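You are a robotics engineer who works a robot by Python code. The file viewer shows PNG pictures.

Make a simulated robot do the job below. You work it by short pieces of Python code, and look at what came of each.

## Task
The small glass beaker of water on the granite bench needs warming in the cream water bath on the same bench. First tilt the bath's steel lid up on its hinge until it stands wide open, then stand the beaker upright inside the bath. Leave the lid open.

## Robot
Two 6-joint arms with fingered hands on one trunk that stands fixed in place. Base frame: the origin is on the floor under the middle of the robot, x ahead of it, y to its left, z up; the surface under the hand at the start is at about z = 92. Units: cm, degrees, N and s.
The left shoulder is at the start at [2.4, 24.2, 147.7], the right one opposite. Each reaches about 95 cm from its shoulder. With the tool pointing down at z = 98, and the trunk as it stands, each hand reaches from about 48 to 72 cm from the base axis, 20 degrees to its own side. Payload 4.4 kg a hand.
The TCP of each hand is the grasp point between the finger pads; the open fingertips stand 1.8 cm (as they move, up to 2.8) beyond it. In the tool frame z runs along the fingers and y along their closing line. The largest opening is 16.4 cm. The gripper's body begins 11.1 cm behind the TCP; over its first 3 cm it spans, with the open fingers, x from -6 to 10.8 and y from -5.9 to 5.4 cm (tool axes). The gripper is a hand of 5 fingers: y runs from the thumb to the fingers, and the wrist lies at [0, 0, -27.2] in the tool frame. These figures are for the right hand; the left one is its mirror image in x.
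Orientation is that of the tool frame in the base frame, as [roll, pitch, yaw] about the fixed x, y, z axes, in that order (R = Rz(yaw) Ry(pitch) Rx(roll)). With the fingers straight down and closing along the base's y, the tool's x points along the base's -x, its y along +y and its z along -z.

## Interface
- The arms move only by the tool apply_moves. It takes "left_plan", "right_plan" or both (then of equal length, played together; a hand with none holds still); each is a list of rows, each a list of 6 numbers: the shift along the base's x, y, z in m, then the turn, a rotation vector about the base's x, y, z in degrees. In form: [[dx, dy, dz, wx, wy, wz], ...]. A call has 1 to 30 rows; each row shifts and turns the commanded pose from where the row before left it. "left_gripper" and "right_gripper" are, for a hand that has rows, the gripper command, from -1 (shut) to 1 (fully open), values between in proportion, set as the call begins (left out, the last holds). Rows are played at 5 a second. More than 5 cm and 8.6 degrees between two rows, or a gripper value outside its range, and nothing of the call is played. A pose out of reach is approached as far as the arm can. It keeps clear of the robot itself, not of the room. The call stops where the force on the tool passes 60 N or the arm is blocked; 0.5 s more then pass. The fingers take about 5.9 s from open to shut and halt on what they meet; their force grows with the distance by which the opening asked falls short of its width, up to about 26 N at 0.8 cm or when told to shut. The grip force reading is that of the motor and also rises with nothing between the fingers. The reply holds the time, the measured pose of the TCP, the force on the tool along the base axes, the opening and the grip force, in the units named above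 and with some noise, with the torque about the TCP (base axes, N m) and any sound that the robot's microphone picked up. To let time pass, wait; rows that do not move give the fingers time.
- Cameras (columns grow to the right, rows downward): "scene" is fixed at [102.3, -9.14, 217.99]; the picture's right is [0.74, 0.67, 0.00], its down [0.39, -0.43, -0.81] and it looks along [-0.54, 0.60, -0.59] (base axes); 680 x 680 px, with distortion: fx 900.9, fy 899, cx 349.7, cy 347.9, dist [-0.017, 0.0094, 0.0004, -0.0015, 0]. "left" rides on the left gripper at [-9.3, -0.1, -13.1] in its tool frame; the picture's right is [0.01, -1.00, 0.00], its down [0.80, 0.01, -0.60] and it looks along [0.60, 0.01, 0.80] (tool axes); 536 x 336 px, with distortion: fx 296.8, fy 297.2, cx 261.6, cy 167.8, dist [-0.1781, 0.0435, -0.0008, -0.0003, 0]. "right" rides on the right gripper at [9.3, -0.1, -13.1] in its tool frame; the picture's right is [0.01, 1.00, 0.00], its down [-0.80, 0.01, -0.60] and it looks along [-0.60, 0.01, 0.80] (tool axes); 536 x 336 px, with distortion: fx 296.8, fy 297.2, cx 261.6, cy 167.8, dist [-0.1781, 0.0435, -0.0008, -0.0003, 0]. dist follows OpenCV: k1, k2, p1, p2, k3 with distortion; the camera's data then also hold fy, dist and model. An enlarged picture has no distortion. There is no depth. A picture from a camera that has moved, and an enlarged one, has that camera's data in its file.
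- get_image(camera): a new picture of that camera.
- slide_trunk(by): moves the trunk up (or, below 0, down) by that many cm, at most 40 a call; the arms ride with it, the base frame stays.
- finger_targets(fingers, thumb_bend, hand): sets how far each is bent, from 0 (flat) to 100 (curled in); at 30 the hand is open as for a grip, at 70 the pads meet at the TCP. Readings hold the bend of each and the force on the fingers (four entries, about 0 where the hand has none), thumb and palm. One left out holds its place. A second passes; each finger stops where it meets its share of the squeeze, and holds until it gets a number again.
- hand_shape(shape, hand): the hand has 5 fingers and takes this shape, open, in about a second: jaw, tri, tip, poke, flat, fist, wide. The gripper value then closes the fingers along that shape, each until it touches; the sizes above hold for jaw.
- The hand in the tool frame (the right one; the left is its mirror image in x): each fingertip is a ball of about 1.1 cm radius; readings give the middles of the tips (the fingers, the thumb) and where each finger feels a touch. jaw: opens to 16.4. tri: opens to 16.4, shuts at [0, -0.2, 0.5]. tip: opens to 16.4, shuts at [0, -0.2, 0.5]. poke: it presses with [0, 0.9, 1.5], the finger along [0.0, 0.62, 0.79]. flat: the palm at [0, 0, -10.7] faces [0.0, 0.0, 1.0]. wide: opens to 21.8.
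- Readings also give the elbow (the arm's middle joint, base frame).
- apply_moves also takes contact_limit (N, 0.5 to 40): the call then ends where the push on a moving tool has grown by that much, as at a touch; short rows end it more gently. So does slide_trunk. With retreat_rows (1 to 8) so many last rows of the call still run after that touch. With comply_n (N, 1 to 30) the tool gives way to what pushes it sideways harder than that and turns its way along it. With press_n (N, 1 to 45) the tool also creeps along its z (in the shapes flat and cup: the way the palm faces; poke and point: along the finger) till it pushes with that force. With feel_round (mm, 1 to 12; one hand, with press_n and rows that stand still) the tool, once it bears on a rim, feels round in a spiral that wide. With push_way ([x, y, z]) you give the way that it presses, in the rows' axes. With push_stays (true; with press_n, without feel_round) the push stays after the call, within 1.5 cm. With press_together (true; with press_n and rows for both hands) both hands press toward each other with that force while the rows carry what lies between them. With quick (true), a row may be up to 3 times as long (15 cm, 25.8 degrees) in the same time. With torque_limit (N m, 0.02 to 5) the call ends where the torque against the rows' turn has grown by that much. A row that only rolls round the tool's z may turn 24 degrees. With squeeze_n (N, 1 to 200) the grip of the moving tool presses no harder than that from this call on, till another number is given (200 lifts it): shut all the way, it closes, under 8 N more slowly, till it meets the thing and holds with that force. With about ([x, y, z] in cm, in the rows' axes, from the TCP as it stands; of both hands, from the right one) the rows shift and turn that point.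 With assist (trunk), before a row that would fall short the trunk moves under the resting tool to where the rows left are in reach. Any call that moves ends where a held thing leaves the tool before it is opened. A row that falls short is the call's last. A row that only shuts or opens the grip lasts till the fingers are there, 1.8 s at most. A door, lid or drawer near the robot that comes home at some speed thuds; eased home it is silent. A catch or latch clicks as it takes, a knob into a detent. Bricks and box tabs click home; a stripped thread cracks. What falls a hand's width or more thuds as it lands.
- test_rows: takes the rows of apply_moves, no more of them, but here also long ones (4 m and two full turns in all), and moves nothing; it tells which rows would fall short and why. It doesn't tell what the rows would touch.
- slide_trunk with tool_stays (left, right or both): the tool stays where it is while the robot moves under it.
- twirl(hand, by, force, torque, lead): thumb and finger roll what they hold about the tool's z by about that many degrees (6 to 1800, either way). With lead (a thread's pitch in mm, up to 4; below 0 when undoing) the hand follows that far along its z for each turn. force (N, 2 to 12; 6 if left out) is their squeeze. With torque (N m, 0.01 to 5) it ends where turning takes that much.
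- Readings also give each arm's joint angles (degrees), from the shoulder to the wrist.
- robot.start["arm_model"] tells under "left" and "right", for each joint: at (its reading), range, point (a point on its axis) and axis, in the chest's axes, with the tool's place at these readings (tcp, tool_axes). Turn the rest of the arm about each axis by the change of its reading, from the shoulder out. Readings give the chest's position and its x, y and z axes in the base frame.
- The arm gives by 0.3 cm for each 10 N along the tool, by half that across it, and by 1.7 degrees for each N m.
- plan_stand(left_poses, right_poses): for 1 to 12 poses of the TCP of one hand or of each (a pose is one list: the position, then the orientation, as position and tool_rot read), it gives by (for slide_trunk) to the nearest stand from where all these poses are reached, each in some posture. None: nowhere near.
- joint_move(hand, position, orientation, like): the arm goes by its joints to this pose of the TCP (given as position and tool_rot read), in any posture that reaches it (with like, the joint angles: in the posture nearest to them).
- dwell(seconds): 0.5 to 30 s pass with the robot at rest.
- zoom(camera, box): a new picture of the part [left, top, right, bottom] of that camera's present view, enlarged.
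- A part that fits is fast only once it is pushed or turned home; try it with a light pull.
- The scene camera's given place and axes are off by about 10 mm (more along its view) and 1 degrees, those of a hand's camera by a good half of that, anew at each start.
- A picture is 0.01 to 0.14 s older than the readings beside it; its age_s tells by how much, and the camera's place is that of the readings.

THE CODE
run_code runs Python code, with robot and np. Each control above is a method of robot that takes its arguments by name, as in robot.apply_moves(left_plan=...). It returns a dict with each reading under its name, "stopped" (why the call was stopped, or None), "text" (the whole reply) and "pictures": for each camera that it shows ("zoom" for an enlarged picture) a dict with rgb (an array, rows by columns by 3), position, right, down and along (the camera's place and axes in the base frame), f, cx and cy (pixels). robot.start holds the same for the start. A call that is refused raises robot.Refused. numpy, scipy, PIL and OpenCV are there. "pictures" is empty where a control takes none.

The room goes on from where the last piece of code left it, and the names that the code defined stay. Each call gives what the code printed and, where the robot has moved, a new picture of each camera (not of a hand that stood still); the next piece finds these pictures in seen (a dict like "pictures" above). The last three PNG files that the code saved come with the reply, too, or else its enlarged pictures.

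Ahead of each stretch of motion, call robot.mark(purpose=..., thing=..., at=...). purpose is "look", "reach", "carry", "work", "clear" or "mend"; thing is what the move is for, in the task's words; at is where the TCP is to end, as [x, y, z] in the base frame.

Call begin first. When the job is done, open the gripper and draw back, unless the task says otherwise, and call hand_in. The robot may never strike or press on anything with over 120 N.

Request:
begin()

```text
The code runs in /workdir/runs/start0.
t: 0.0
left_position: [32.46, 44.51, 160.01]
left_tool_rot: [180.0, 0.0, 179.9]
left_contact_force: [0.3, 0.4, -0.3]
left_torque: [-0.01, 0.0, 0.0]
left_opening: 16.38
left_finger_force: 0.0
left_shape: jaw
left_bend: [30.0, 30.0]
left_finger forces: [0.0, 0.0, 0.0, 0.0, 0.1, 0.0]
left_fingertips: [[-4.24, 9.3, 0.61], [-1.4, 9.3, 0.64], [1.4, 9.25, 0.62], [4.21, 9.31, 0.62], [0.03, -9.73, 0.29]]
left_joint angles: [13.2, 145.8, 0.0, 88.1, -34.1, 103.9, -87.2]
left_elbow: [0.3, 44.29, 177.0]
right_position: [66.2, -24.18, 110.14]
right_tool_rot: [-179.9, -0.1, -179.9]
right_contact_force: [1.1, -0.4, 0.5]
right_torque: [-0.01, -0.03, -0.02]
right_opening: 16.35
right_finger_force: 0.1
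right_shape: jaw
right_bend: [30.0, 30.0]
right_finger forces: [0.0, 0.0, 0.0, 0.0, 0.1, 0.0]
right_fingertips: [[4.33, 9.23, 0.67], [1.34, 9.3, 0.7], [-1.38, 9.32, 0.76], [-4.28, 9.31, 0.68], [-0.02, -9.57, 0.4]]
right_joint angles: [53.2, 14.2, 0.0, 57.0, 16.3, -108.5, -82.2]
right_elbow: [33.97, -27.95, 130.06]
trunk travel left (down, up): [-72.8, 1.4]
chest position: [0.75, 0.28, 147.52]
chest axes: [[1.0, 0.0, -0.0053], [0.0, 1.0, -0.0017], [0.0053, 0.0017, 1.0]]
at 0 s; pictures: scene, right, left
```

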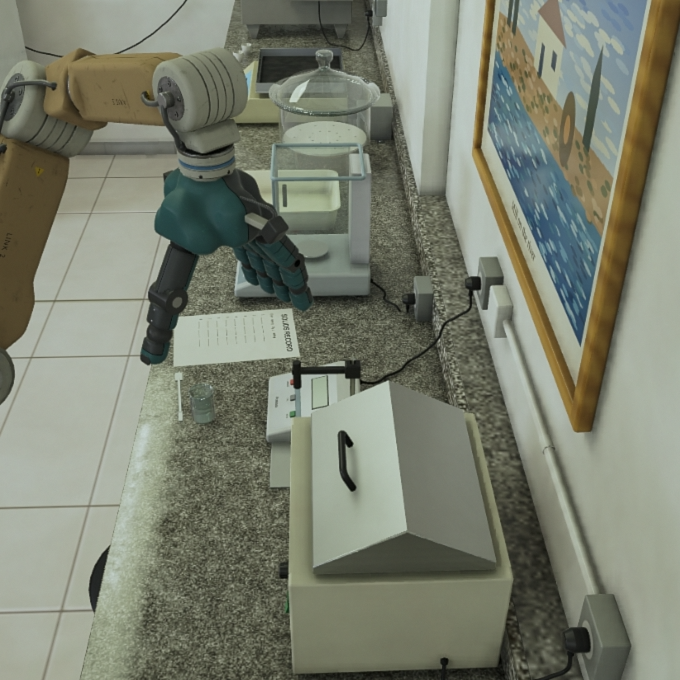

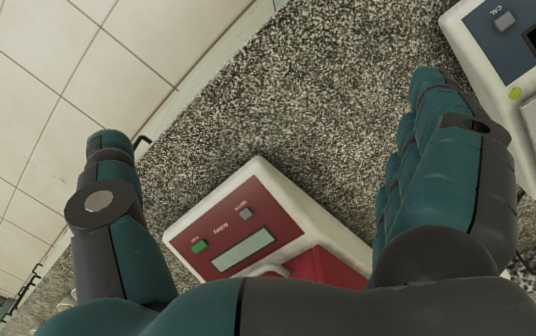

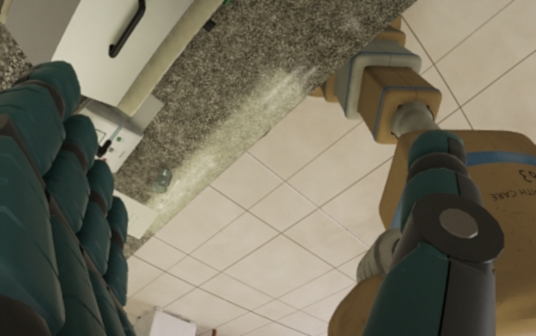

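```python
s=robot.start
print(s.keys())
for k,v in s['pictures'].items():
    print(k,{a:(b if a!='rgb' else b.shape) for a,b in v.items()})
import json
print(json.dumps(s['arm_model'],default=str))
z1=robot.zoom(camera='scene',box=[250,340,530,620])
z2=robot.zoom(camera='scene',box=[150,350,270,470])
z3=robot.zoom(camera='left',box=[20,0,260,220])
```

```text
dict_keys(['stopped', 'text', 't', 'left_position', 'left_tool_rot', 'left_contact_force', 'left_torque', 'left_opening', 'left_finger_force', 'left_shape', 'left_bend', 'left_finger forces', 'left_fingertips', 'left_joint angles', 'left_elbow', 'right_position', 'right_tool_rot', 'right_contact_force', 'right_torque', 'right_opening', 'right_finger_force', 'right_shape', 'right_bend', 'right_finger forces', 'right_fingertips', 'right_joint angles', 'right_elbow', 'trunk travel left (down, up)', 'chest position', 'chest axes', 'pictures', 'arm_model'])
scene {'position': array([102.3 ,  -9.14, 217.99]), 'right': array([0.7404, 0.6721, 0.    ]), 'down': array([ 0.3948, -0.435 , -0.8093]), 'along': array([-0.5439,  0.5992, -0.5874]), 'f': 900.9, 'cx': 349.7, 'cy': 347.9, 'fy': 899.0, 'dist': array([-0.017 ,  0.0094,  0.0004, -0.0015,  0.    ]), 'model': 'radial', 'age_s': 0.025, 'rgb': (680, 680, 3)}
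right {'position': array([ 56.95, -24.35, 123.3 ]), 'right': array([-0.0136,  0.9999, -0.0021]), 'down': array([0.8018, 0.0121, 0.5974]), 'along': array([ 0.5974,  0.0065, -0.8019]), 'f': 296.8, 'cx': 261.6, 'cy': 167.8, 'fy': 297.2, 'dist': array([-0.1781,  0.0435, -0.0008, -0.0003,  0.    ]), 'model': 'radial', 'age_s': 0.015, 'rgb': (336, 536, 3)}
left {'position': array([ 41.74,  44.45, 172.94]), 'right': array([-1.200e-02, -9.999e-01,  9.000e-04]), 'down': array([-0.8013,  0.0101,  0.5982]), 'along': array([-0.5982,  0.0065, -0.8013]), 'f': 296.8, 'cx': 261.6, 'cy': 167.8, 'fy': 297.2, 'dist': array([-0.1781,  0.0435, -0.0008, -0.0003,  0.    ]), 'model': 'radial', 'age_s': 0.04, 'rgb': (336, 536, 3)}
{"left": {"at": [13.24, 145.8, 0.0, 88.13, -34.11, 103.91, -87.15], "range": [[-66.0, 170.0], [-23.0, 147.0], [0.0, 0.0], [2.0, 144.0], [-164.0, 164.0], [-115.0, 115.0], [-172.0, 172.0]], "point": [[1.17, 16.79, 0.14], [1.66, 23.97, 0.21], [0.09, 29.97, 8.82], [-0.56, 43.76, 29.59], [8.99, 44.99, 34.69], [30.45, 43.89, 40.25], [30.51, 43.91, 34.75]], "axis": [[0.0017, -0.9548, -0.2971], [0.9722, -0.068, 0.2241], [0.0, 0.0, 0.0], [0.182, 0.8219, -0.5398], [-0.9669, 0.0496, -0.2504], [0.0503, 0.9987, 0.0037], [-0.0105, -0.0032, 0.9999]], "slides": [false, false, false, false, false, false, false], "tcp": [30.73, 43.98, 13.05], "tool_axes": [[-0.9999, 0.0006, -0.0105], [0.0006, 1.0, 0.0032], [0.0105, 0.0032, -0.9999]]}, "right": {"at": [53.15, 14.23, 0.0, 56.99, 16.26, -108.5, -82.2], "range": [[-66.0, 170.0], [-23.0, 147.0], [0.0, 0.0], [2.0, 144.0], [-164.0, 164.0], [-115.0, 115.0], [-172.0, 172.0]], "point": [[1.17, -17.29, 0.08], [2.87, -24.24, 0.9], [11.38, -25.58, -5.29], [33.08, -27.99, -17.35], [43.94, -27.38, -16.74], [64.72, -24.53, -9.49], [64.77, -24.52, -14.99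]], "axis": [[-0.0016, -0.9558, 0.2939], [-0.5954, -0.2352, -0.7683], [0.0, 0.0, 0.0], [0.0398, -0.9637, 0.2642], [0.9364, 0.1282, 0.3266], [0.1358, -0.9907, -0.0004], [0.0097, 0.0018, -1.0]], "slides": [false, false, false, false, false, false, false], "tcp": [64.99, -24.48, -36.69], "tool_axes": [[-1.0, -0.0001, -0.0097], [-0.0002, 1.0, 0.0018], [0.0097, 0.0018, -1.0]]}}
at 0 s; pictures: 002_zoom.png, 003_zoom.png, 004_zoom.png
```

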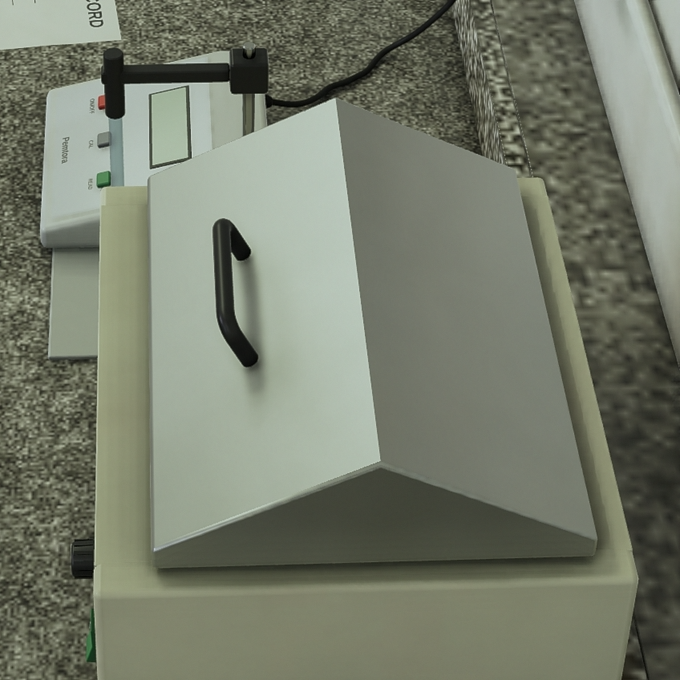

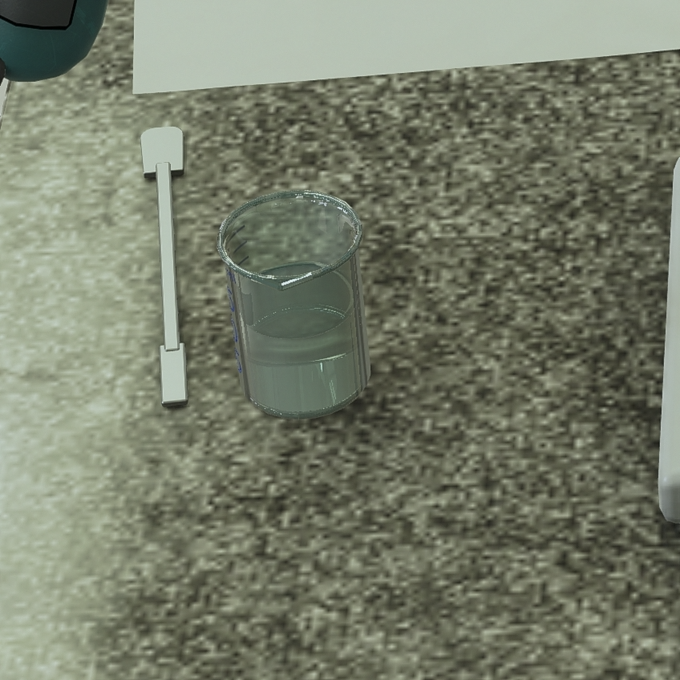

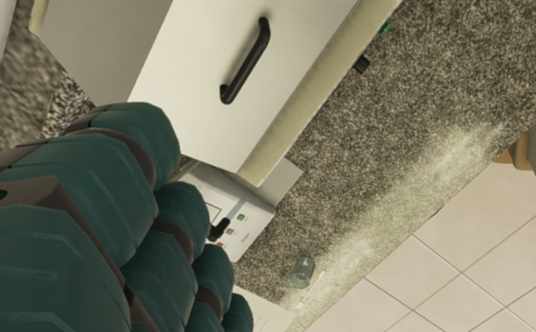

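```python
import cv2
from PIL import Image, ImageDraw
from scipy.spatial.transform import Rotation as Rot
np.set_printoptions(precision=2,suppress=True)
def ray(p,u,v):
    fy=p.get('fy',p['f'])
    if 'dist' in p and p['dist'] is not None and np.any(p['dist']):
        K=np.array([[p['f'],0,p['cx']],[0,fy,p['cy']],[0,0,1]])
        xy=cv2.undistortPointsIter(np.array([[[u,v]]],float),K,np.array(p['dist'],float),None,None,(3,100,1e-9))[0,0]
    else: xy=np.array([(u-p['cx'])/p['f'],(v-p['cy'])/fy])
    d=xy[0]*np.array(p['right'])+xy[1]*np.array(p['down'])+np.array(p['along'])
    return np.array(p['position'],float),d/np.linalg.norm(d)
def onz(p,u,v,z):
    o,d=ray(p,u,v); return o+d*(z-o[2])/d[2]
def tri(*obs):
    A=np.zeros((3,3));b=np.zeros(3);R=[]
    for p,u,v in obs:
        o,d=ray(p,u,v);M=np.eye(3)-np.outer(d,d);A+=M;b+=M@o;R.append((o,M))
    x=np.linalg.solve(A,b);return x,[round(float(np.linalg.norm(M@(x-o))),2) for o,M in R]
def proj(p,X):
    X=np.atleast_2d(X)-np.array(p['position'])
    c=np.stack([X@np.array(p['right']),X@np.array(p['down']),X@np.array(p['along'])],1)
    K=np.array([[p['f'],0,p['cx']],[0,p.get('fy',p['f']),p['cy']],[0,0,1]])
    d=np.array(p['dist'],float) if p.get('dist') is not None else np.zeros(5)
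    return cv2.projectPoints(c,np.zeros(3),np.zeros(3),K,d)[0][:,0]
Z1=z1['pictures']['zoom'];Z2=z2['pictures']['zoom'];Z3=z3['pictures']['zoom']
for Z in (Z1,Z3): print({a:(b if a!='rgb' else b.shape) for a,b in Z.items()})
S=s['pictures']['scene'];L0=s['pictures']['left'];R0=s['pictures']['right']
Z4=robot.zoom(camera='left',box=[70,0,190,76])['pictures']['zoom']
Z5=robot.zoom(camera='left',box=[115,150,205,206])['pictures']['zoom']
Z6=robot.zoom(camera='left',box=[70,70,190,146])['pictures']['zoom']
```

```text
{'position': array([102.3 ,  -9.14, 217.99]), 'right': array([0.74, 0.67, 0.  ]), 'down': array([ 0.39, -0.43, -0.81]), 'along': array([-0.54,  0.6 , -0.59]), 'f': 2178.1, 'cx': 241.7, 'cy': 19.1, 'age_s': 0.025, 'rgb': (680, 680, 3)}
{'position': array([ 41.74,  44.45, 172.94]), 'right': array([-0.01, -1.  ,  0.  ]), 'down': array([-0.8 ,  0.01,  0.6 ]), 'along': array([-0.6 ,  0.01, -0.8 ]), 'f': 379.6, 'cx': 431.5, 'cy': 255.1, 'age_s': 0.04, 'rgb': (332, 536, 3)}
at 0 s; pictures: 005_zoom.png, 006_zoom.png, 007_zoom.png
```

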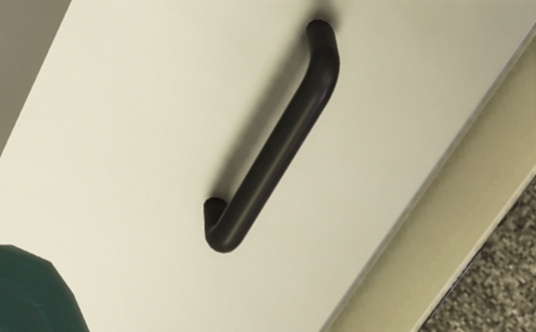

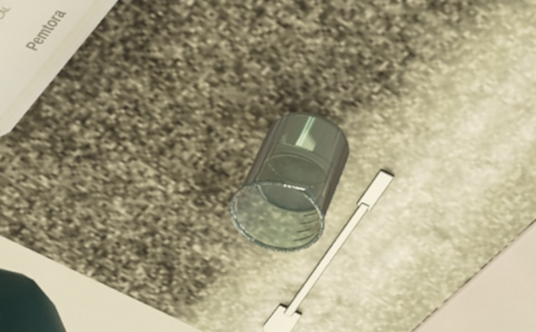

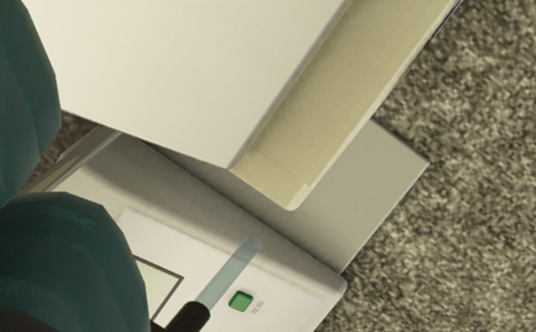

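```python
P={}
for n,o in dict(rim=[(Z2,290,236),(Z5,277,217)],spat=[(Z2,174,403),(Z5,386,173)],spat2=[(Z2,163,165),(Z5,289,311)],footfar=[(Z1,241,253),(Z4,215,206)],footnear=[(Z1,249,358),(Z4,319,28)],
 cfar=[(Z1,222,228),(Z4,221,239)],cnear=[(Z1,226,322),(Z4,325,72)],lidff=[(Z1,149,178),(Z6,229,168)],bathff=[(Z1,103,187),(Z6,291,209)],green=[(Z1,103,178),(Z6,240,301)],mat=[(Z1,49,357),(Z6,430,161)],knob=[(Z1,82,558),(Z3,361,65)]).items():
    P[n],e=tri(*o);print(n,P[n],e)
for n,(u,v) in dict(e1=(81,679),e2=(150,370),b1=(293,673),b2=(499,667),bk=(204,418)).items():
    print(n,onz(S,u,v,92))
```

```text
rim [-19.93  78.76  99.98] [0.39, 0.39]
spat [-22.04  74.19  93.51] [0.3, 0.3]
spat2 [-31.96  81.91  95.24] [0.37, 0.37]
footfar [ 29.98  71.01 120.66] [0.4, 0.4]
footnear [ 37.32  63.67 121.23] [0.4, 0.4]
cfar [ 28.99  70.17 122.79] [0.35, 0.35]
cnear [ 35.99  62.91 123.94] [0.32, 0.32]
lidff [ 16.13  75.94 116.04] [0.1, 0.1]
bathff [ 12.91  74.25 114.38] [0.01, 0.01]
green [-4.13 90.1  95.65] [0.05, 0.05]
mat [ 6.26 73.58 93.09] [0.02, 0.02]
knob [ 28.98  56.17 102.22] [0.39, 0.39]
e1 [14.24 24.7  92.  ]
e2 [-42.57  82.05  92.  ]
b1 [38.28 48.01 92.  ]
b2 [61.97 70.92 92.  ]
bk [-20.27  79.3   92.  ]
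at 0 s; pictures: none, as the robot has not moved
```

```python
Z7=robot.zoom(camera='scene',box=[420,500,600,680])['pictures']['zoom']
Z8=robot.zoom(camera='scene',box=[410,360,540,490])['pictures']['zoom']
Z9=robot.zoom(camera='scene',box=[110,150,340,380])['pictures']['zoom']
```

```text
at 0 s; pictures: 008_zoom.png, 009_zoom.png, 010_zoom.png
```

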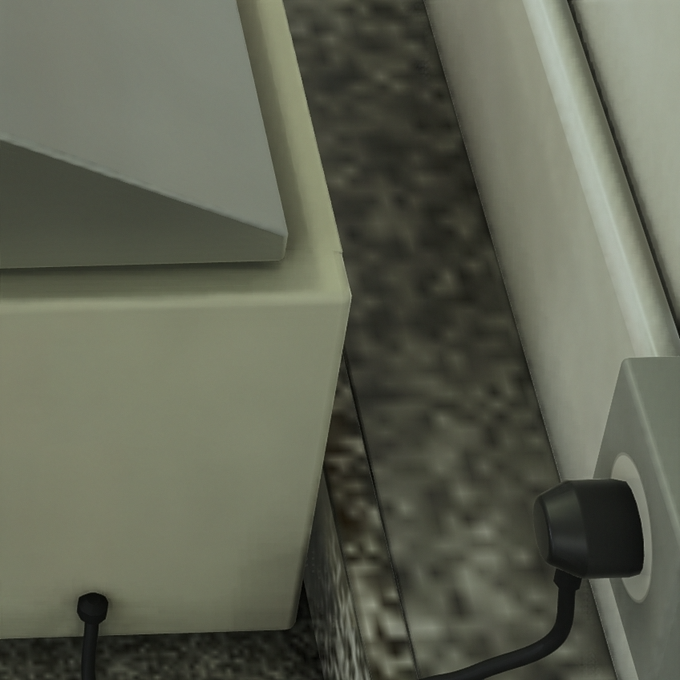

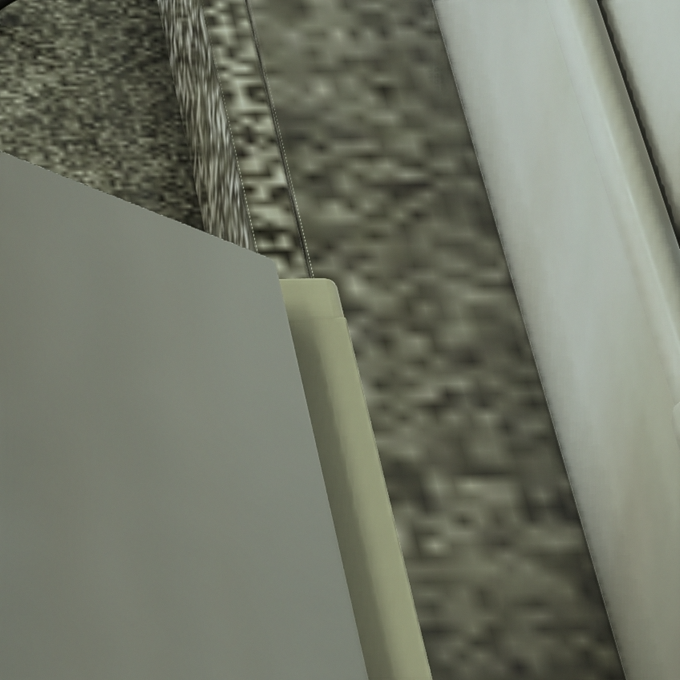

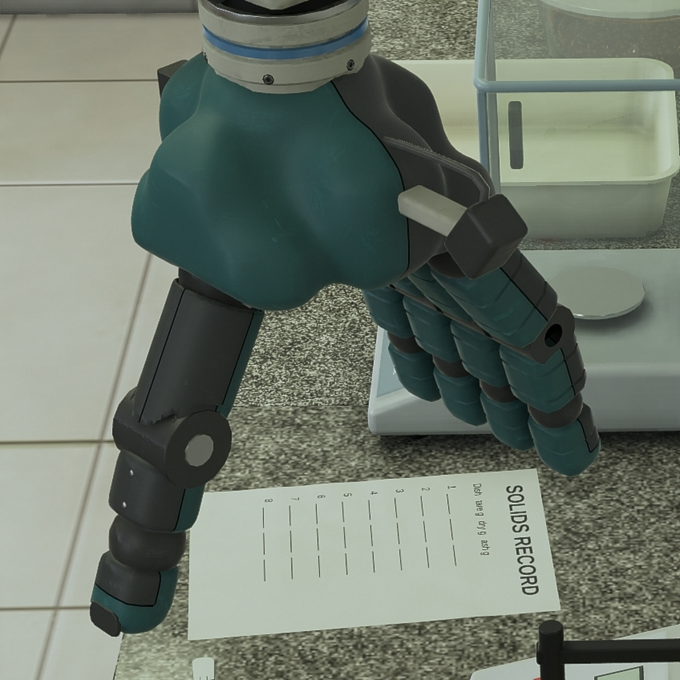

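```python
from scipy.optimize import least_squares
def Rm(rpy): return Rot.from_euler('xyz',rpy,degrees=True).as_matrix()
def adj(p,e):
    # e: shift (cm) and turn (deg) in camera axes
    A=np.stack([p['right'],p['down'],p['along']],1)
    U,_,Vt=np.linalg.svd(A);A=U@Vt
    A2=A@Rot.from_rotvec(e[3:6],degrees=True).as_matrix()
    q=dict(p);q['position']=np.array(p['position'])+A@e[:3];q['right'],q['down'],q['along']=A2.T
    return q
names=dict(x=38,y=48,yaw=45,D=33,W=37,H=22,z0=92,lu0=2.5,lu1=31,lv=2,sk=1.8,gap=0.3,ru=17,rh=9,fu=8,fz=6,hv=5.2,bu=6.5,bz=8.5,hv2=4.8,
 bx=-20,by=79,bh=7,sx=-22,sy=74,s2x=-32,s2y=82,mx=6,my=73,mz=93,gx=-4,gy=90,gz=96)
keys=list(names);x0=np.array([names[k] for k in keys]+[0]*12,float)
def unpack(x): return dict(zip(keys,x)),x[-12:-6],x[-6:]
def B(m,u,v,z):
    a=np.radians(m['yaw']);return np.array([m['x']+u*np.cos(a)-v*np.sin(a),m['y']+u*np.sin(a)+v*np.cos(a),m['z0']+z])
RL=Rm(s['left_tool_rot']);pL=np.array(s['left_position']);tips=np.array(s['left_fingertips'])@RL.T+pL
def obs(m):
    H,W,D=m['H'],m['W'],m['D'];c=W/2
    sc=[(S,293,673,B(m,0,0,0)),(Z7,292,629,B(m,D,0,0)),(Z7,351,297,B(m,D,0,H)),(Z1,94,594,B(m,0,0,H)),(Z1,101,186,B(m,0,W,H)),(Z8,337,278,B(m,D,W,H)),
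     (Z1,154,551,B(m,m['lu0'],m['lv'],H+m['sk'])),(Z1,156,568,B(m,m['lu0'],m['lv'],H+m['gap'])),(Z7,287,234,B(m,m['lu1'],m['lv'],H+m['sk'])),(Z7,285,260,B(m,m['lu1'],m['lv'],H+m['gap'])),
     (Z1,148,178,B(m,m['lu0'],W-m['lv'],H+m['sk'])),(Z8,276,259,B(m,m['lu1'],W-m['lv'],H+m['sk'])),
     (Z1,381,462,B(m,m['ru'],m['lv'],H+m['rh'])),(Z1,336,98,B(m,m['ru'],W-m['lv'],H+m['rh'])),
     (Z1,241,253,B(m,m['fu'],c+m['hv'],H+m['fz'])),(Z1,249,358,B(m,m['fu'],c-m['hv'],H+m['fz'])),
     (Z1,222,228,B(m,m['bu'],c+m['hv2'],H+m['bz'])),(Z1,226,322,B(m,m['bu'],c-m['hv2'],H+m['bz'])),
     (Z2,290,236,[m['bx'],m['by'],m['z0']+m['bh']]),(Z2,305,376,[m['bx'],m['by'],m['z0']]),(Z2,174,403,[m['sx'],m['sy'],m['z0']+.2]),(Z2,163,165,[m['s2x'],m['s2y'],m['z0']+.3]),
     (Z1,49,357,[m['mx'],m['my'],m['mz']]),(Z1,103,178,[m['gx'],m['gy'],m['gz']]),
     (Z9,566,440,tips[0]),(Z9,133,596,tips[4]),(Z9,418,375,tips[3])]
    le=[(Z6,291,212,B(m,0,W,H)),(Z6,229,168,B(m,m['lu0'],W-m['lv'],H+m['sk'])),
     (Z4,215,206,B(m,m['fu'],c+m['hv'],H+m['fz'])),(Z4,319,28,B(m,m['fu'],c-m['hv'],H+m['fz'])),
     (Z4,221,239,B(m,m['bu'],c+m['hv2'],H+m['bz'])),(Z4,325,72,B(m,m['bu'],c-m['hv2'],H+m['bz'])),
     (Z5,277,217,[m['bx'],m['by'],m['z0']+m['bh']]),(Z5,386,173,[m['sx'],m['sy'],m['z0']+.2]),(Z5,289,311,[m['s2x'],m['s2y'],m['z0']+.3]),
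     (Z6,430,161,[m['mx'],m['my'],m['mz']]),(Z6,240,301,[m['gx'],m['gy'],m['gz']])]
    return sc,le
def res(x):
    m,e1,e2=unpack(x);sc,le=obs(m);r=[]
    for O,e in ((sc,e1),(le,e2)):
        for p,u,v,X in O:
            q=adj(p,e);X=np.array(X,float);d=(X-q['position'])@q['along']
            r+=list((proj(q,X)[0]-[u,v])/p['f']*d/0.15)
    r+=list(e1/[.7,.7,1.2,.7,.7,.7])+list(e2/[.4,.4,.5,.4,.4,.4])+[(m['z0']-92)/.4,(m['gap']-.3)/.3]
    r+=[(m['fz']-(m['sk']+(m['rh']-m['sk'])*(m['fu']-m['lu0'])/(m['ru']-m['lu0'])))/.1]
    return np.array(r)
f=least_squares(res,x0,loss='soft_l1');M,eS,eL=unpack(f.x)
print({k:round(v,2) for k,v in M.items()},eS,eL);print(res(f.x))
```

```text
{'x': np.float64(39.41), 'y': np.float64(46.99), 'yaw': np.float64(44.97), 'D': np.float64(33.21), 'W': np.float64(37.89), 'H': np.float64(21.96), 'z0': np.float64(92.16), 'lu0': np.float64(3.61), 'lu1': np.float64(30.76), 'lv': np.float64(1.49), 'sk': np.float64(2.06), 'gap': np.float64(0.4), 'ru': np.float64(17.16), 'rh': np.float64(9.29), 'fu': np.float64(10.08), 'fz': np.float64(5.58), 'hv': np.float64(5.07), 'bu': np.float64(8.56), 'bz': np.float64(8.49), 'hv2': np.float64(4.67), 'bx': np.float64(-20.43), 'by': np.float64(78.59), 'bh': np.float64(6.96), 'sx': np.float64(-22.74), 'sy': np.float64(74.13), 's2x': np.float64(-34.37), 's2y': np.float64(82.87), 'mx': np.float64(5.77), 'my': np.float64(73.55), 'mz': np.float64(91.97), 'gx': np.float64(-3.41), 'gy': np.float64(88.96), 'gz': np.float64(96.36)} [-0.05 -0.21 -2.99 -0.06 -0.07 -0.51] [ 0.11 -0.02  1.54  0.08 -0.17  0.35]
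[ 0.06  0.78  0.39 -0.11  0.01 -0.59 -0.02 -0.05 -0.18  0.49 -0.42 -0.11
 -0.47 -0.29 -1.1   0.16  0.29 -0.48 -0.32  0.05  0.35 -0.17  0.02  0.49
 -0.04  0.05 -0.2  -0.73  1.36  0.29  0.73  0.84  0.01 -0.94  0.45  0.56
 -0.26 -0.27  0.08 -0.07  0.34 -0.68  0.04  0.63 -0.31  0.01 -0.32  0.06
 -0.82  1.57 -0.55 -0.37  2.36 -0.57 -0.18  0.01 -0.64 -0.13  0.17 -0.07
  0.55  0.5   0.62 -0.22 -0.23  0.38  0.01 -0.36  0.61 -0.19 -0.2   0.44
 -0.23 -0.16 -0.26 -0.13 -0.07 -0.29 -2.49 -0.08 -0.09 -0.73  0.27 -0.05
  3.07  0.2  -0.42  0.86  0.4   0.33  0.72]
at 0 s; pictures: none, as the robot has not moved
```

```python
def res2(x,sz):
    r=res(x);r[-3]*=.4/sz;return r
for sz in (.4,1,5):
    f=least_squares(res2,x0,args=(sz,));M,eS,eL=unpack(f.x)
    sd=np.sqrt(np.diag(np.linalg.inv(f.jac.T@f.jac)))
    print(sz,f.cost,{k:round(float(v),2) for k,v in M.items()},eS,eL,sd[:8]);print('bar',B(M,M['bu'],M['W']/2,M['H']+M['bz']))
print(res(f.x))
AM=s['arm_model']
def fk(hand,q,cp=None,ca=None):
    a=AM[hand];cp=np.array(s['chest position'] if cp is None else cp);ca=np.array(s['chest axes'] if ca is None else ca).T
    R=np.eye(3);t=np.zeros(3);pts=[]
    for i in range(7):
        p=np.array(a['point'][i]);pts.append(R@p+t)
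        ax=np.array(a['axis'][i])
        if not ax.any(): continue
        Ri=Rot.from_rotvec(ax/np.linalg.norm(ax)*np.radians(q[i]-a['at'][i])).as_matrix()
        t=t+R@(p-Ri@p);R=R@Ri
    return cp+ca@(R@np.array(a['tcp'])+t), ca@R@np.array(a['tool_axes']).T, np.array([cp+ca@p for p in pts])
print(fk('left',s['left_joint angles']))
print(fk('right',s['right_joint angles'])[:2])
```

```text
0.4 19.124327189458327 {'x': 39.61, 'y': 46.88, 'yaw': 44.93, 'D': 33.13, 'W': 37.77, 'H': 21.96, 'z0': 92.37, 'lu0': 3.62, 'lu1': 30.68, 'lv': 1.48, 'sk': 2.06, 'gap': 0.39, 'ru': 17.12, 'rh': 9.26, 'fu': 10.06, 'fz': 5.56, 'hv': 5.06, 'bu': 8.56, 'bz': 8.46, 'hv2': 4.66, 'bx': -20.08, 'by': 78.44, 'bh': 6.96, 'sx': -22.4, 'sy': 73.98, 's2x': -33.99, 's2y': 82.72, 'mx': 6.14, 'my': 73.31, 'mz': 92.31, 'gx': -3.03, 'gy': 88.74, 'gz': 96.62} [-0.03 -0.23 -2.96 -0.09 -0.04 -0.47] [ 0.23  0.04  1.15  0.15 -0.14  0.49] [0.35 0.3  0.3  0.2  0.34 0.25 0.37 0.11]
bar [ 32.33  66.29 122.79]
1 17.817878684374858 {'x': 39.85, 'y': 46.67, 'yaw': 44.93, 'D': 32.82, 'W': 37.49, 'H': 21.68, 'z0': 93.35, 'lu0': 3.58, 'lu1': 30.4, 'lv': 1.47, 'sk': 2.04, 'gap': 0.39, 'ru': 16.96, 'rh': 9.17, 'fu': 9.95, 'fz': 5.51, 'hv': 5.02, 'bu': 8.47, 'bz': 8.38, 'hv2': 4.62, 'bx': -19.29, 'by': 77.95, 'bh': 6.88, 'sx': -21.58, 'sy': 73.53, 's2x': -33.07, 's2y': 82.18, 'mx': 6.66, 'my': 72.87, 'mz': 93.25, 'gx': -2.35, 'gy': 88.08, 'gz': 97.63} [-0.11 -0.14 -2.45 -0.03 -0.03 -0.49] [ 0.35 -0.06  0.93  0.11 -0.12  0.51] [0.38 0.32 0.3  0.28 0.38 0.3  0.71 0.11]
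bar [ 32.61  65.92 123.41]
5 16.127455402232282 {'x': 40.16, 'y': 46.39, 'yaw': 44.94, 'D': 32.43, 'W': 37.12, 'H': 21.32, 'z0': 94.61, 'lu0': 3.53, 'lu1': 30.04, 'lv': 1.47, 'sk': 2.02, 'gap': 0.39, 'ru': 16.75, 'rh': 9.06, 'fu': 9.83, 'fz': 5.44, 'hv': 4.95, 'bu': 8.36, 'bz': 8.28, 'hv2': 4.56, 'bx': -18.28, 'by': 77.31, 'bh': 6.78, 'sx': -20.52, 'sy': 72.94, 's2x': -31.88, 's2y': 81.49, 'mx': 7.33, 'my': 72.31, 'mz': 94.45, 'gx': -1.47, 'gy': 87.23, 'gz': 98.93} [-0.21 -0.03 -1.79  0.06 -0.02 -0.52] [ 0.5  -0.19  0.64  0.06 -0.11  0.54] [0.42 0.36 0.3  0.35 0.43 0.36 0.99 0.11]
bar [ 32.97  65.44 124.21]
[-0.02  0.55  0.48 -0.26  0.04 -0.46  0.02 -0.01 -0.12  0.39 -0.54 -0.1
 -0.38 -0.36 -1.    0.12  0.32 -0.47 -0.27  0.08  0.42 -0.22 -0.05  0.5
 -0.04  0.01 -0.26 -0.68  1.27  0.29  0.65  0.73  0.08 -0.91  0.5   0.44
 -0.23 -0.24  0.05 -0.06  0.29 -0.63  0.08  0.73 -0.5   0.01 -0.4   0.07
 -0.72  1.45 -1.74 -0.16  2.   -0.82 -0.21  0.06 -0.62 -0.1   0.39 -0.07
  0.66  0.48  0.81 -0.36 -0.14  0.25 -0.   -0.32  0.53 -0.25 -0.26  0.57
 -0.38 -0.28 -0.32 -0.17 -0.3  -0.04 -1.49  0.08 -0.03 -0.74  1.24 -0.46
  1.28  0.15 -0.26  1.36  6.53  0.29  0.73]
(array([ 31.56,  44.29, 160.33]), array([[-1.  ,  0.  ,  0.01],
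       [ 0.  ,  1.  ,  0.  ],
       [-0.01,  0.  , -1.  ]]), array([[  1.92,  17.07, 147.63],
       [  2.41,  24.25, 147.68],
       [  0.89,  30.26, 156.29],
       [  0.36,  44.09, 177.04],
       [  9.94,  45.33, 182.08],
       [ 31.43,  44.25, 187.53],
       [ 31.46,  44.26, 182.03]]))
(array([ 65.57, -24.19, 110.58]), array([[-1.  , -0.  ,  0.01],
       [-0.  ,  1.  ,  0.  ],
       [-0.01,  0.  , -1.  ]]))
at 0 s; pictures: none, as the robot has not moved
```

```python
f=least_squares(res2,x0,args=(.6,));M,eS,eL=unpack(f.x)
a=np.radians(M['yaw']);U=np.array([np.cos(a),np.sin(a),0]);V=np.array([-np.sin(a),np.cos(a),0]);ZZ=np.array([0,0,1.]);O=B(M,0,0,0)
def toB(X): X=np.array(X)-O;return np.stack([X@U,X@V,X@ZZ],-1)
def onplane(p,u,v,n,c):
    o,d=ray(p,u,v);return o+d*((c-(o-O)@n)/(d@n))
print(O,{k:round(float(v),2) for k,v in M.items()})
q7=adj(Z7,eS);q8=adj(Z8,eS);qS=adj(S,eS)
b1=toB(onplane(q7,315,675,ZZ,0));b2=toB(onplane(q8,160,3,ZZ,0));print(b1,b2)
t1=toB(onplane(q7,366,675,U,b1[0]));t2=toB(onplane(q8,199,3,U,b2[0]));print(t1,t2)
w1=toB(onplane(q7,416,675,ZZ,t1[2]));w2=toB(onplane(q8,247,3,ZZ,t2[2]));print(w1,w2)
for n,(u,v) in dict(band=(560,600),cond=(549,450),cond2=(594,590),pic=(580,432),pic2=(670,20),sock=(600,597),sock2=(500,290)).items(): print(n,toB(onplane(qS,u,v,U,w1[0]-.7)))
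print('ph top',toB(tri((adj(Z1,eS),114,112),(adj(Z6,eL),196,314))[0]))
print('beaker',toB([M['bx'],M['by'],M['z0']]),'shoulder',toB([2.4,24.2,147.7]),'tcp',toB(pL),'rsh',toB([2.4,-24.2,147.7]))
print('bar diam',32/Z4['f']*((B(M,M['bu'],M['W']/2,M['H']+M['bz'])-Z4['position'])@Z4['along']),17/Z1['f']*((B(M,M['bu'],M['W']/2,M['H']+M['bz'])-Z1['position'])@Z1['along']))
d=(np.array([M['bx'],M['by'],99])-Z2['position'])@Z2['along'];print('rim d',144/Z2['f']*d,'body',131/Z2['f']*(d+2))
print('edge',toB(onplane(qS,81,679,ZZ,0)),toB(onplane(qS,150,370,ZZ,0)))
```

```text
[39.69 46.81 92.71] {'x': 39.69, 'y': 46.81, 'yaw': 44.93, 'D': 33.02, 'W': 37.67, 'H': 21.86, 'z0': 92.71, 'lu0': 3.6, 'lu1': 30.58, 'lv': 1.48, 'sk': 2.05, 'gap': 0.39, 'ru': 17.06, 'rh': 9.23, 'fu': 10.02, 'fz': 5.55, 'hv': 5.05, 'bu': 8.53, 'bz': 8.43, 'hv2': 4.64, 'bx': -19.81, 'by': 78.27, 'bh': 6.93, 'sx': -22.11, 'sy': 73.82, 's2x': -33.67, 's2y': 82.53, 'mx': 6.32, 'my': 73.16, 'mz': 92.63, 'gx': -2.8, 'gy': 88.51, 'gz': 96.98}
[33.55 -2.27  0.  ] [33.94 82.68  0.  ]
[33.55 -8.18  8.87] [33.94 73.06  7.21]
[35.53 -8.26  8.87] [35.99 72.99  7.21]
band [ 34.83 -14.19  34.72]
cond [34.83  0.05 47.26]
cond2 [ 34.83 -22.7   47.2 ]
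pic [34.83 -9.18 58.52]
pic2 [ 34.83 -10.25 105.34]
sock [ 34.83 -24.51  48.28]
sock2 [34.83 37.14 48.52]
ph top [ 0.82 49.72 19.36]
beaker [-19.9  64.3   0. ] shoulder [-42.37  10.33  54.99] tcp [-6.74  3.48 67.3 ] rsh [-76.55 -23.93  54.99]
bar diam 1.4595545411788395 1.0842716771106546
rim d 5.3362505736960975 body 4.905962021849261
edge [-33.67   0.29   0.  ] [-33.8   81.31   0.  ]
at 0 s; pictures: none, as the robot has not moved
```

```python
from scipy.spatial.transform import Slerp
def W_(u,v,z): return O+u*U+v*V+z*ZZ
def Re(e,yaw=0):
    e=np.radians(e);z=np.cos(e)*U-np.sin(e)*ZZ;y=np.sin(e)*U+np.cos(e)*ZZ
    return Rot.from_euler('z',yaw,degrees=True).as_matrix()@np.stack([np.cross(y,z),y,z],1)
def rpy(R): return Rot.from_matrix(R).as_euler('xyz',degrees=True)
def rows_of(start,poses):
    p,R=start;out=[]
    for p2,R2 in poses:
        out.append([float(t) for t in list((np.array(p2)-p)/100)+list(Rot.from_matrix(R2@R.T).as_rotvec(degrees=True))]);p,R=np.array(p2),R2
    return out
rng=np.array(AM['left']['range']);idx=[0,1,3,4,5,6]
def ik(p,R,q0):
    def r(x):
        q=np.zeros(7);q[idx]=x;a,b,_=fk('left',q)
        return np.r_[a-p,Rot.from_matrix(b@R.T).as_rotvec(degrees=True)*.5]
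    f=least_squares(r,np.clip(np.array(q0)[idx],rng[idx,0]+.01,rng[idx,1]-.01),bounds=(rng[idx,0],rng[idx,1]));q=np.zeros(7);q[idx]=f.x
    return q,np.sqrt(2*f.cost)
hinge=np.array([M['lu1'],M['H']+M['gap']]);bar0=np.array([M['bu'],M['H']+M['bz']]);vc=M['W']/2
def lidpt(p,th):
    t=np.radians(th);d=np.array(p)-hinge
    return hinge+np.array([d[0]*np.cos(t)+d[1]*np.sin(t),-d[0]*np.sin(t)+d[1]*np.cos(t)])
cmd=(pL.copy(),RL.copy())
e0=55
pre=(W_(bar0[0],vc,bar0[1])-7*Re(e0)[:,2],Re(e0))
poses=[pre]
for th in range(0,61,15):
    b=lidpt(bar0,th);poses.append((W_(b[0],vc,b[1]),Re(e0+th*22/60)))
poses+=[(W_(5,vc,50),Re(70)),(W_(-19.9,64.3,18),Re(90,45)),(W_(-19.9,64.3,4.5),Re(90,45)),(W_(-15,50,32),Re(90,30)),(W_(13,vc,32),Re(90,0)),(W_(13,vc,10),Re(90,0))]
q=s['left_joint angles']
for p,R in poses:
    q,c=ik(p,R,q);print(toB(p),q,round(c,2),'elbow',toB(fk('left',q)[2][3]))
print(robot.test_rows(left_plan=rows_of(cmd,poses))['text'])
```

```text
[ 4.51 18.84 36.03] [ -14.16  110.43    0.    126.98 -118.38   80.93  -85.67] 12.09 elbow [-17.01  32.25  66.54]
[ 8.53 18.84 30.29] [ -27.01  110.49    0.    118.13 -124.95   62.47  -86.93] 9.07 elbow [-17.06  32.55  65.97]
[11.36 18.84 35.73] [ -13.02  110.6     0.     99.25  -96.34   69.09 -119.51] 8.87 elbow [-17.02  32.18  66.7 ]
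[15.5  18.84 40.24] [  -6.52  110.69    0.     83.84  -83.38   74.76 -139.38] 5.58 elbow [-17.06  32.05  67.07]
[20.67 18.84 43.53] [  -3.78  110.74    0.     74.57  -78.18   76.62 -149.61] 0.56 elbow [-17.09  32.    67.25]
[26.52 18.84 45.37] [  49.24   79.46    0.     46.91 -129.45  107.84 -169.71] 0.0 elbow [-8.56 22.13 56.84]
[ 5.   18.84 50.  ] [  17.17  110.65    0.     89.25  -82.64  105.92 -133.01] 9.47 elbow [-17.4   31.88  68.26]
[-19.9  64.3  18. ] [ -66.     80.83    0.     43.2   -41.49   65.83 -172.  ] 7.85 elbow [-30.27  44.43  56.69]
[-19.9  64.3   4.5] [ -66.     70.79    0.     57.66  -49.15   42.99 -172.  ] 1.42 elbow [-35.41  46.1   53.68]
[-15.  50.  32.] [ -66.    100.77    0.     40.19  -33.13   88.62 -172.  ] 16.34 elbow [-21.34  38.18  62.28]
[13.   18.84 32.  ] [ -34.8   122.37    0.     76.65  -48.42   65.36 -158.56] 0.0 elbow [-16.26  27.84  70.95]
[13.   18.84 10.  ] [   1.24   67.86    0.     71.09 -111.42   84.13 -152.27] 0.0 elbow [-16.99  31.34  41.66]
left hand would fall short: row 1, 2, 3, 4, 5, 6, 7, 8, 9, 10, 11, 12 (row 1: joint 5 at its end (1 is at the shoulder); short by 27.6 cm and 42.0 degrees; another posture of the arm reaches the last pose; with assist the robot looks for a place from which the rows are in reach)
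left fingertips at the last pose, as now bent (base frame): [[45.1, 72.7, 102.2], [43.0, 74.8, 102.2], [41.0, 76.7, 102.2], [39.0, 78.8, 102.2], [28.6, 62.3, 102.5]]
at 0 s; pictures: scene
```

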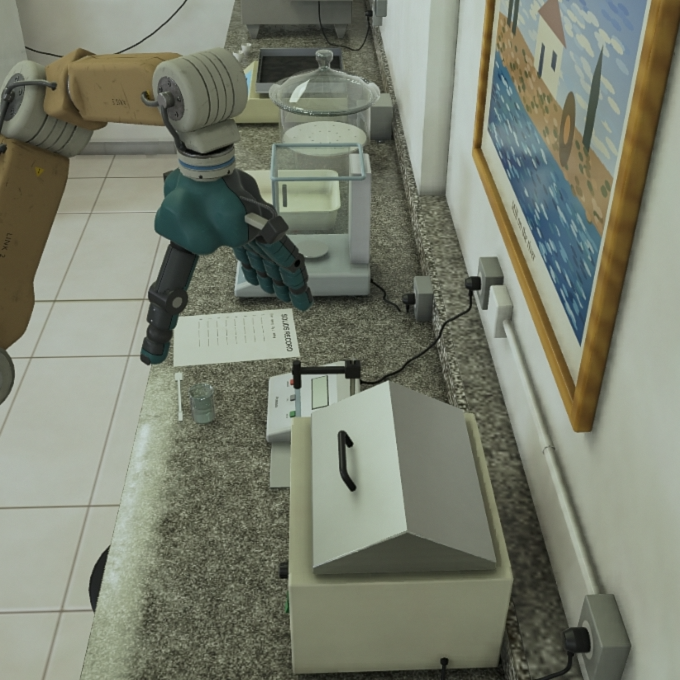

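```python
aL=AM['left'];PT=np.array(aL['point']);AX=np.array(aL['axis']);AX[idx]/=np.linalg.norm(AX[idx],axis=1)[:,None];AT=np.array(aL['at'])
CP=np.array(s['chest position']);CA=np.array(s['chest axes']).T;TA=np.array(aL['tool_axes']).T
def rod(a,t):
    t=np.radians(t);K=np.array([[0,-a[2],a[1]],[a[2],0,-a[0]],[-a[1],a[0],0]]);return np.eye(3)+np.sin(t)*K+(1-np.cos(t))*K@K
woff=TA.T@(PT[5]-np.array(aL['tcp']))
def wristpos(q1,q2,q4):
    w=PT[5];R=np.eye(3)
    for i,qq in ((3,q4),(1,q2),(0,q1)):
        Ri=rod(AX[i],qq-AT[i]);w=PT[i]+Ri@(w-PT[i]);R=Ri@R
    return w,R
def sang(a,b,n):
    a=a-n*(a@n);b=b-n*(b@n);return np.degrees(np.arctan2(n@np.cross(a,b),a@b))
wrap=lambda x:(x+180)%360-180
from functools import lru_cache
def inv2(w): d=w-PT[0];return np.array([d@AX[0],np.linalg.norm(d)])
def armsol(w):
    out={};t=inv2(w)
    for br,q2 in (('up',140.),('dn',70.)):
        x=np.array([q2,70.]);ok=False
        for it in range(25):
            f0=inv2(wristpos(AT[0],*x)[0])-t
            if np.abs(f0).max()<1e-3: ok=True;break
            J=np.stack([(inv2(wristpos(AT[0],*(x+d))[0])-t-f0)/.01 for d in np.eye(2)*.01],1)
            x=x-np.clip(np.linalg.solve(J,f0),-15,15)
        if ok and x[1]>12:
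            q1=wrap(AT[0]+sang(wristpos(AT[0],*x)[0]-PT[0],w-PT[0],AX[0]))
            out['up' if x[0]>110.7 else 'dn']=(q1,x[0],x[1])
    return out
def ikall(p,R,dz=0):
    pc=CA.T@(np.array(p)-CP-[0,0,dz]);Rc=CA.T@R;w=pc+Rc@woff;out={}
    for br,(q1,q2,q4) in armsol(w).items():
        Q=wristpos(q1,q2,q4)[1].T@Rc@TA.T;t=Q@AX[6]
        c0=sang(AX[4],AX[6],AX[5]);ang=np.degrees(np.arccos(np.clip(t@AX[4],-1,1)))
        for sg in (1,-1):
            d6=sg*ang-c0;R6=rod(AX[5],d6);d5=sang(R6@AX[6],t,AX[4]);R7=(rod(AX[4],d5)@R6).T@Q;d7=sang(AX[5],R7@AX[5],AX[6])
            q=np.array([q1,q2,0,q4,wrap(AT[4]+d5),wrap(AT[5]+d6),wrap(AT[6]+d7)])
            out[br+('+' if q[5]>0 else '-')]=(q,np.minimum(q-rng[:,0],rng[:,1]-q)[idx].min())
    return out
print(ikall(pL,RL),woff)
def Res(e,sg=0,roll=0): return Re(e)@rod([0,1,0],sg)@rod([0,0,1],roll)
print(toB(O+Res(90,20)[:,2]))
fm=lambda o,m=0:' | '.join(k+str(np.round(v[0][idx]).astype(int).tolist()) for k,v in o.items() if v[1]>m)
for th in (0,20,40,60):
    b=lidpt(bar0,th);p=W_(b[0],vc,b[1])
    for sg in (0,15,30):
        for e in (50,60,70,80,90):
            t=fm(ikall(p,Res(e,sg)))
            if t: print(th,sg,e,t)
```

```text
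{'up+': (array([ 10.61, 146.81,   0.  ,  86.75, -33.27, 102.86, -88.74]), np.float64(0.1897281559736541)), 'up-': (array([  10.61,  146.81,    0.  ,   86.75,  146.73, -102.86,   91.26]), np.float64(0.1897281559736541)), 'dn+': (array([ 77.02,  73.11,   0.  ,  91.74, -65.97, 157.94, -33.66]), np.float64(-42.93784657089441)), 'dn-': (array([  77.02,   73.11,    0.  ,   91.74,  114.02, -157.94,  146.33]), np.float64(-42.93626506467203))} [ -0.01  -0.   -27.2 ]
[-0.    0.34 -0.94]
0 15 90 up+[-34, 127, 91, -64, 66, -139] | up-[-34, 127, 91, 116, -66, 41] | dn+[-2, 94, 93, -96, 99, -133] | dn-[-2, 94, 93, 84, -99, 47]
0 30 50 up+[-38, 131, 122, -120, 69, -67] | up-[-38, 131, 122, 60, -69, 113]
0 30 60 dn+[-8, 90, 118, -129, 104, -103] | dn-[-8, 90, 118, 51, -104, 77]
0 30 70 up+[-37, 135, 109, -92, 62, -100] | up-[-37, 135, 109, 88, -62, 80] | dn+[-1, 86, 111, -125, 110, -114] | dn-[-1, 86, 111, 55, -110, 66]
0 30 80 up+[-42, 140, 100, -74, 60, -117] | up-[-42, 140, 100, 106, -60, 63]
0 30 90 up+[-50, 146, 89, -56, 62, -136] | up-[-50, 146, 89, 124, -62, 44]
20 15 90 up+[-36, 134, 78, -53, 72, -151] | up-[-36, 134, 78, 127, -72, 29]
20 30 60 up+[-21, 124, 109, -104, 77, -100] | up-[-21, 124, 109, 76, -77, 80] | dn+[-1, 97, 110, -122, 103, -110] | dn-[-1, 97, 110, 58, -103, 70]
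20 30 70 up+[-29, 133, 100, -86, 70, -113] | up-[-29, 133, 100, 94, -70, 67]
20 30 80 up+[-37, 141, 89, -68, 68, -130] | up-[-37, 141, 89, 112, -68, 50]
20 30 90 up+[-47, 147, 77, -51, 71, -146] | up-[-47, 147, 77, 129, -71, 34]
40 0 80 up+[-24, 124, 69, -54, 71, -159] | up-[-24, 124, 69, 126, -71, 21] | dn+[14, 98, 71, -92, 97, -151] | dn-[14, 98, 71, 88, -97, 29]
40 0 90 up-[-53, 138, 47, 159, -80, 2]
40 15 70 up+[-17, 123, 85, -80, 71, -135] | up-[-17, 123, 85, 100, -71, 45] | dn+[11, 98, 87, -107, 97, -136] | dn-[11, 98, 87, 73, -97, 44]
40 15 80 up+[-36, 137, 70, -52, 69, -153] | up-[-36, 137, 70, 128, -69, 27]
40 15 90 up+[-55, 145, 50, -30, 79, -170] | up-[-55, 145, 50, 150, -79, 10]
40 30 50 up+[-24, 130, 102, -106, 70, -97] | up-[-24, 130, 102, 74, -70, 83] | dn+[9, 91, 104, -136, 105, -118] | dn-[9, 91, 104, 44, -105, 62]
40 30 60 up+[-29, 137, 93, -88, 66, -112] | up-[-29, 137, 93, 92, -66, 68] | dn+[19, 84, 96, -137, 114, -132] | dn-[19, 84, 96, 43, -114, 48]
40 30 70 up+[-37, 143, 81, -70, 65, -130] | up-[-37, 143, 81, 110, -65, 50]
60 0 60 up+[-7, 112, 74, -82, 63, -148] | up-[-7, 112, 74, 98, -63, 32] | dn+[-3, 109, 74, -86, 67, -148] | dn-[-3, 109, 74, 94, -67, 32]
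60 0 70 up+[-42, 134, 54, -33, 60, -172] | up-[-42, 134, 54, 147, -60, 8] | dn+[33, 87, 61, -115, 99, -160] | dn-[33, 87, 61, 65, -99, 20]
60 0 80 dn-[57, 77, 39, 43, -110, 5]
60 15 50 up+[-18, 122, 86, -99, 58, -120] | up-[-18, 122, 86, 81, -58, 60] | dn+[7, 99, 88, -120, 81, -129] | dn-[7, 99, 88, 60, -81, 51]
60 15 60 up+[-33, 135, 73, -69, 54, -139] | up-[-33, 135, 73, 111, -54, 41] | dn+[26, 86, 77, -129, 99, -145] | dn-[26, 86, 77, 51, -99, 35]
60 15 70 up+[-48, 143, 55, -41, 61, -160] | up-[-48, 143, 55, 139, -61, 20] | dn+[42, 77, 63, -140, 110, -160] | dn-[42, 77, 63, 40, -110, 20]
60 15 80 dn-[58, 71, 44, 24, -114, 6]
60 30 50 up+[-41, 144, 80, -86, 54, -111] | up-[-41, 144, 80, 94, -54, 69] | dn+[28, 76, 85, -155, 107, -140] | dn-[28, 76, 85, 25, -107, 40]
60 30 60 dn+[37, 72, 75, -159, 112, -152] | dn-[37, 72, 75, 21, -112, 28]
at 0 s; pictures: none, as the robot has not moved
```

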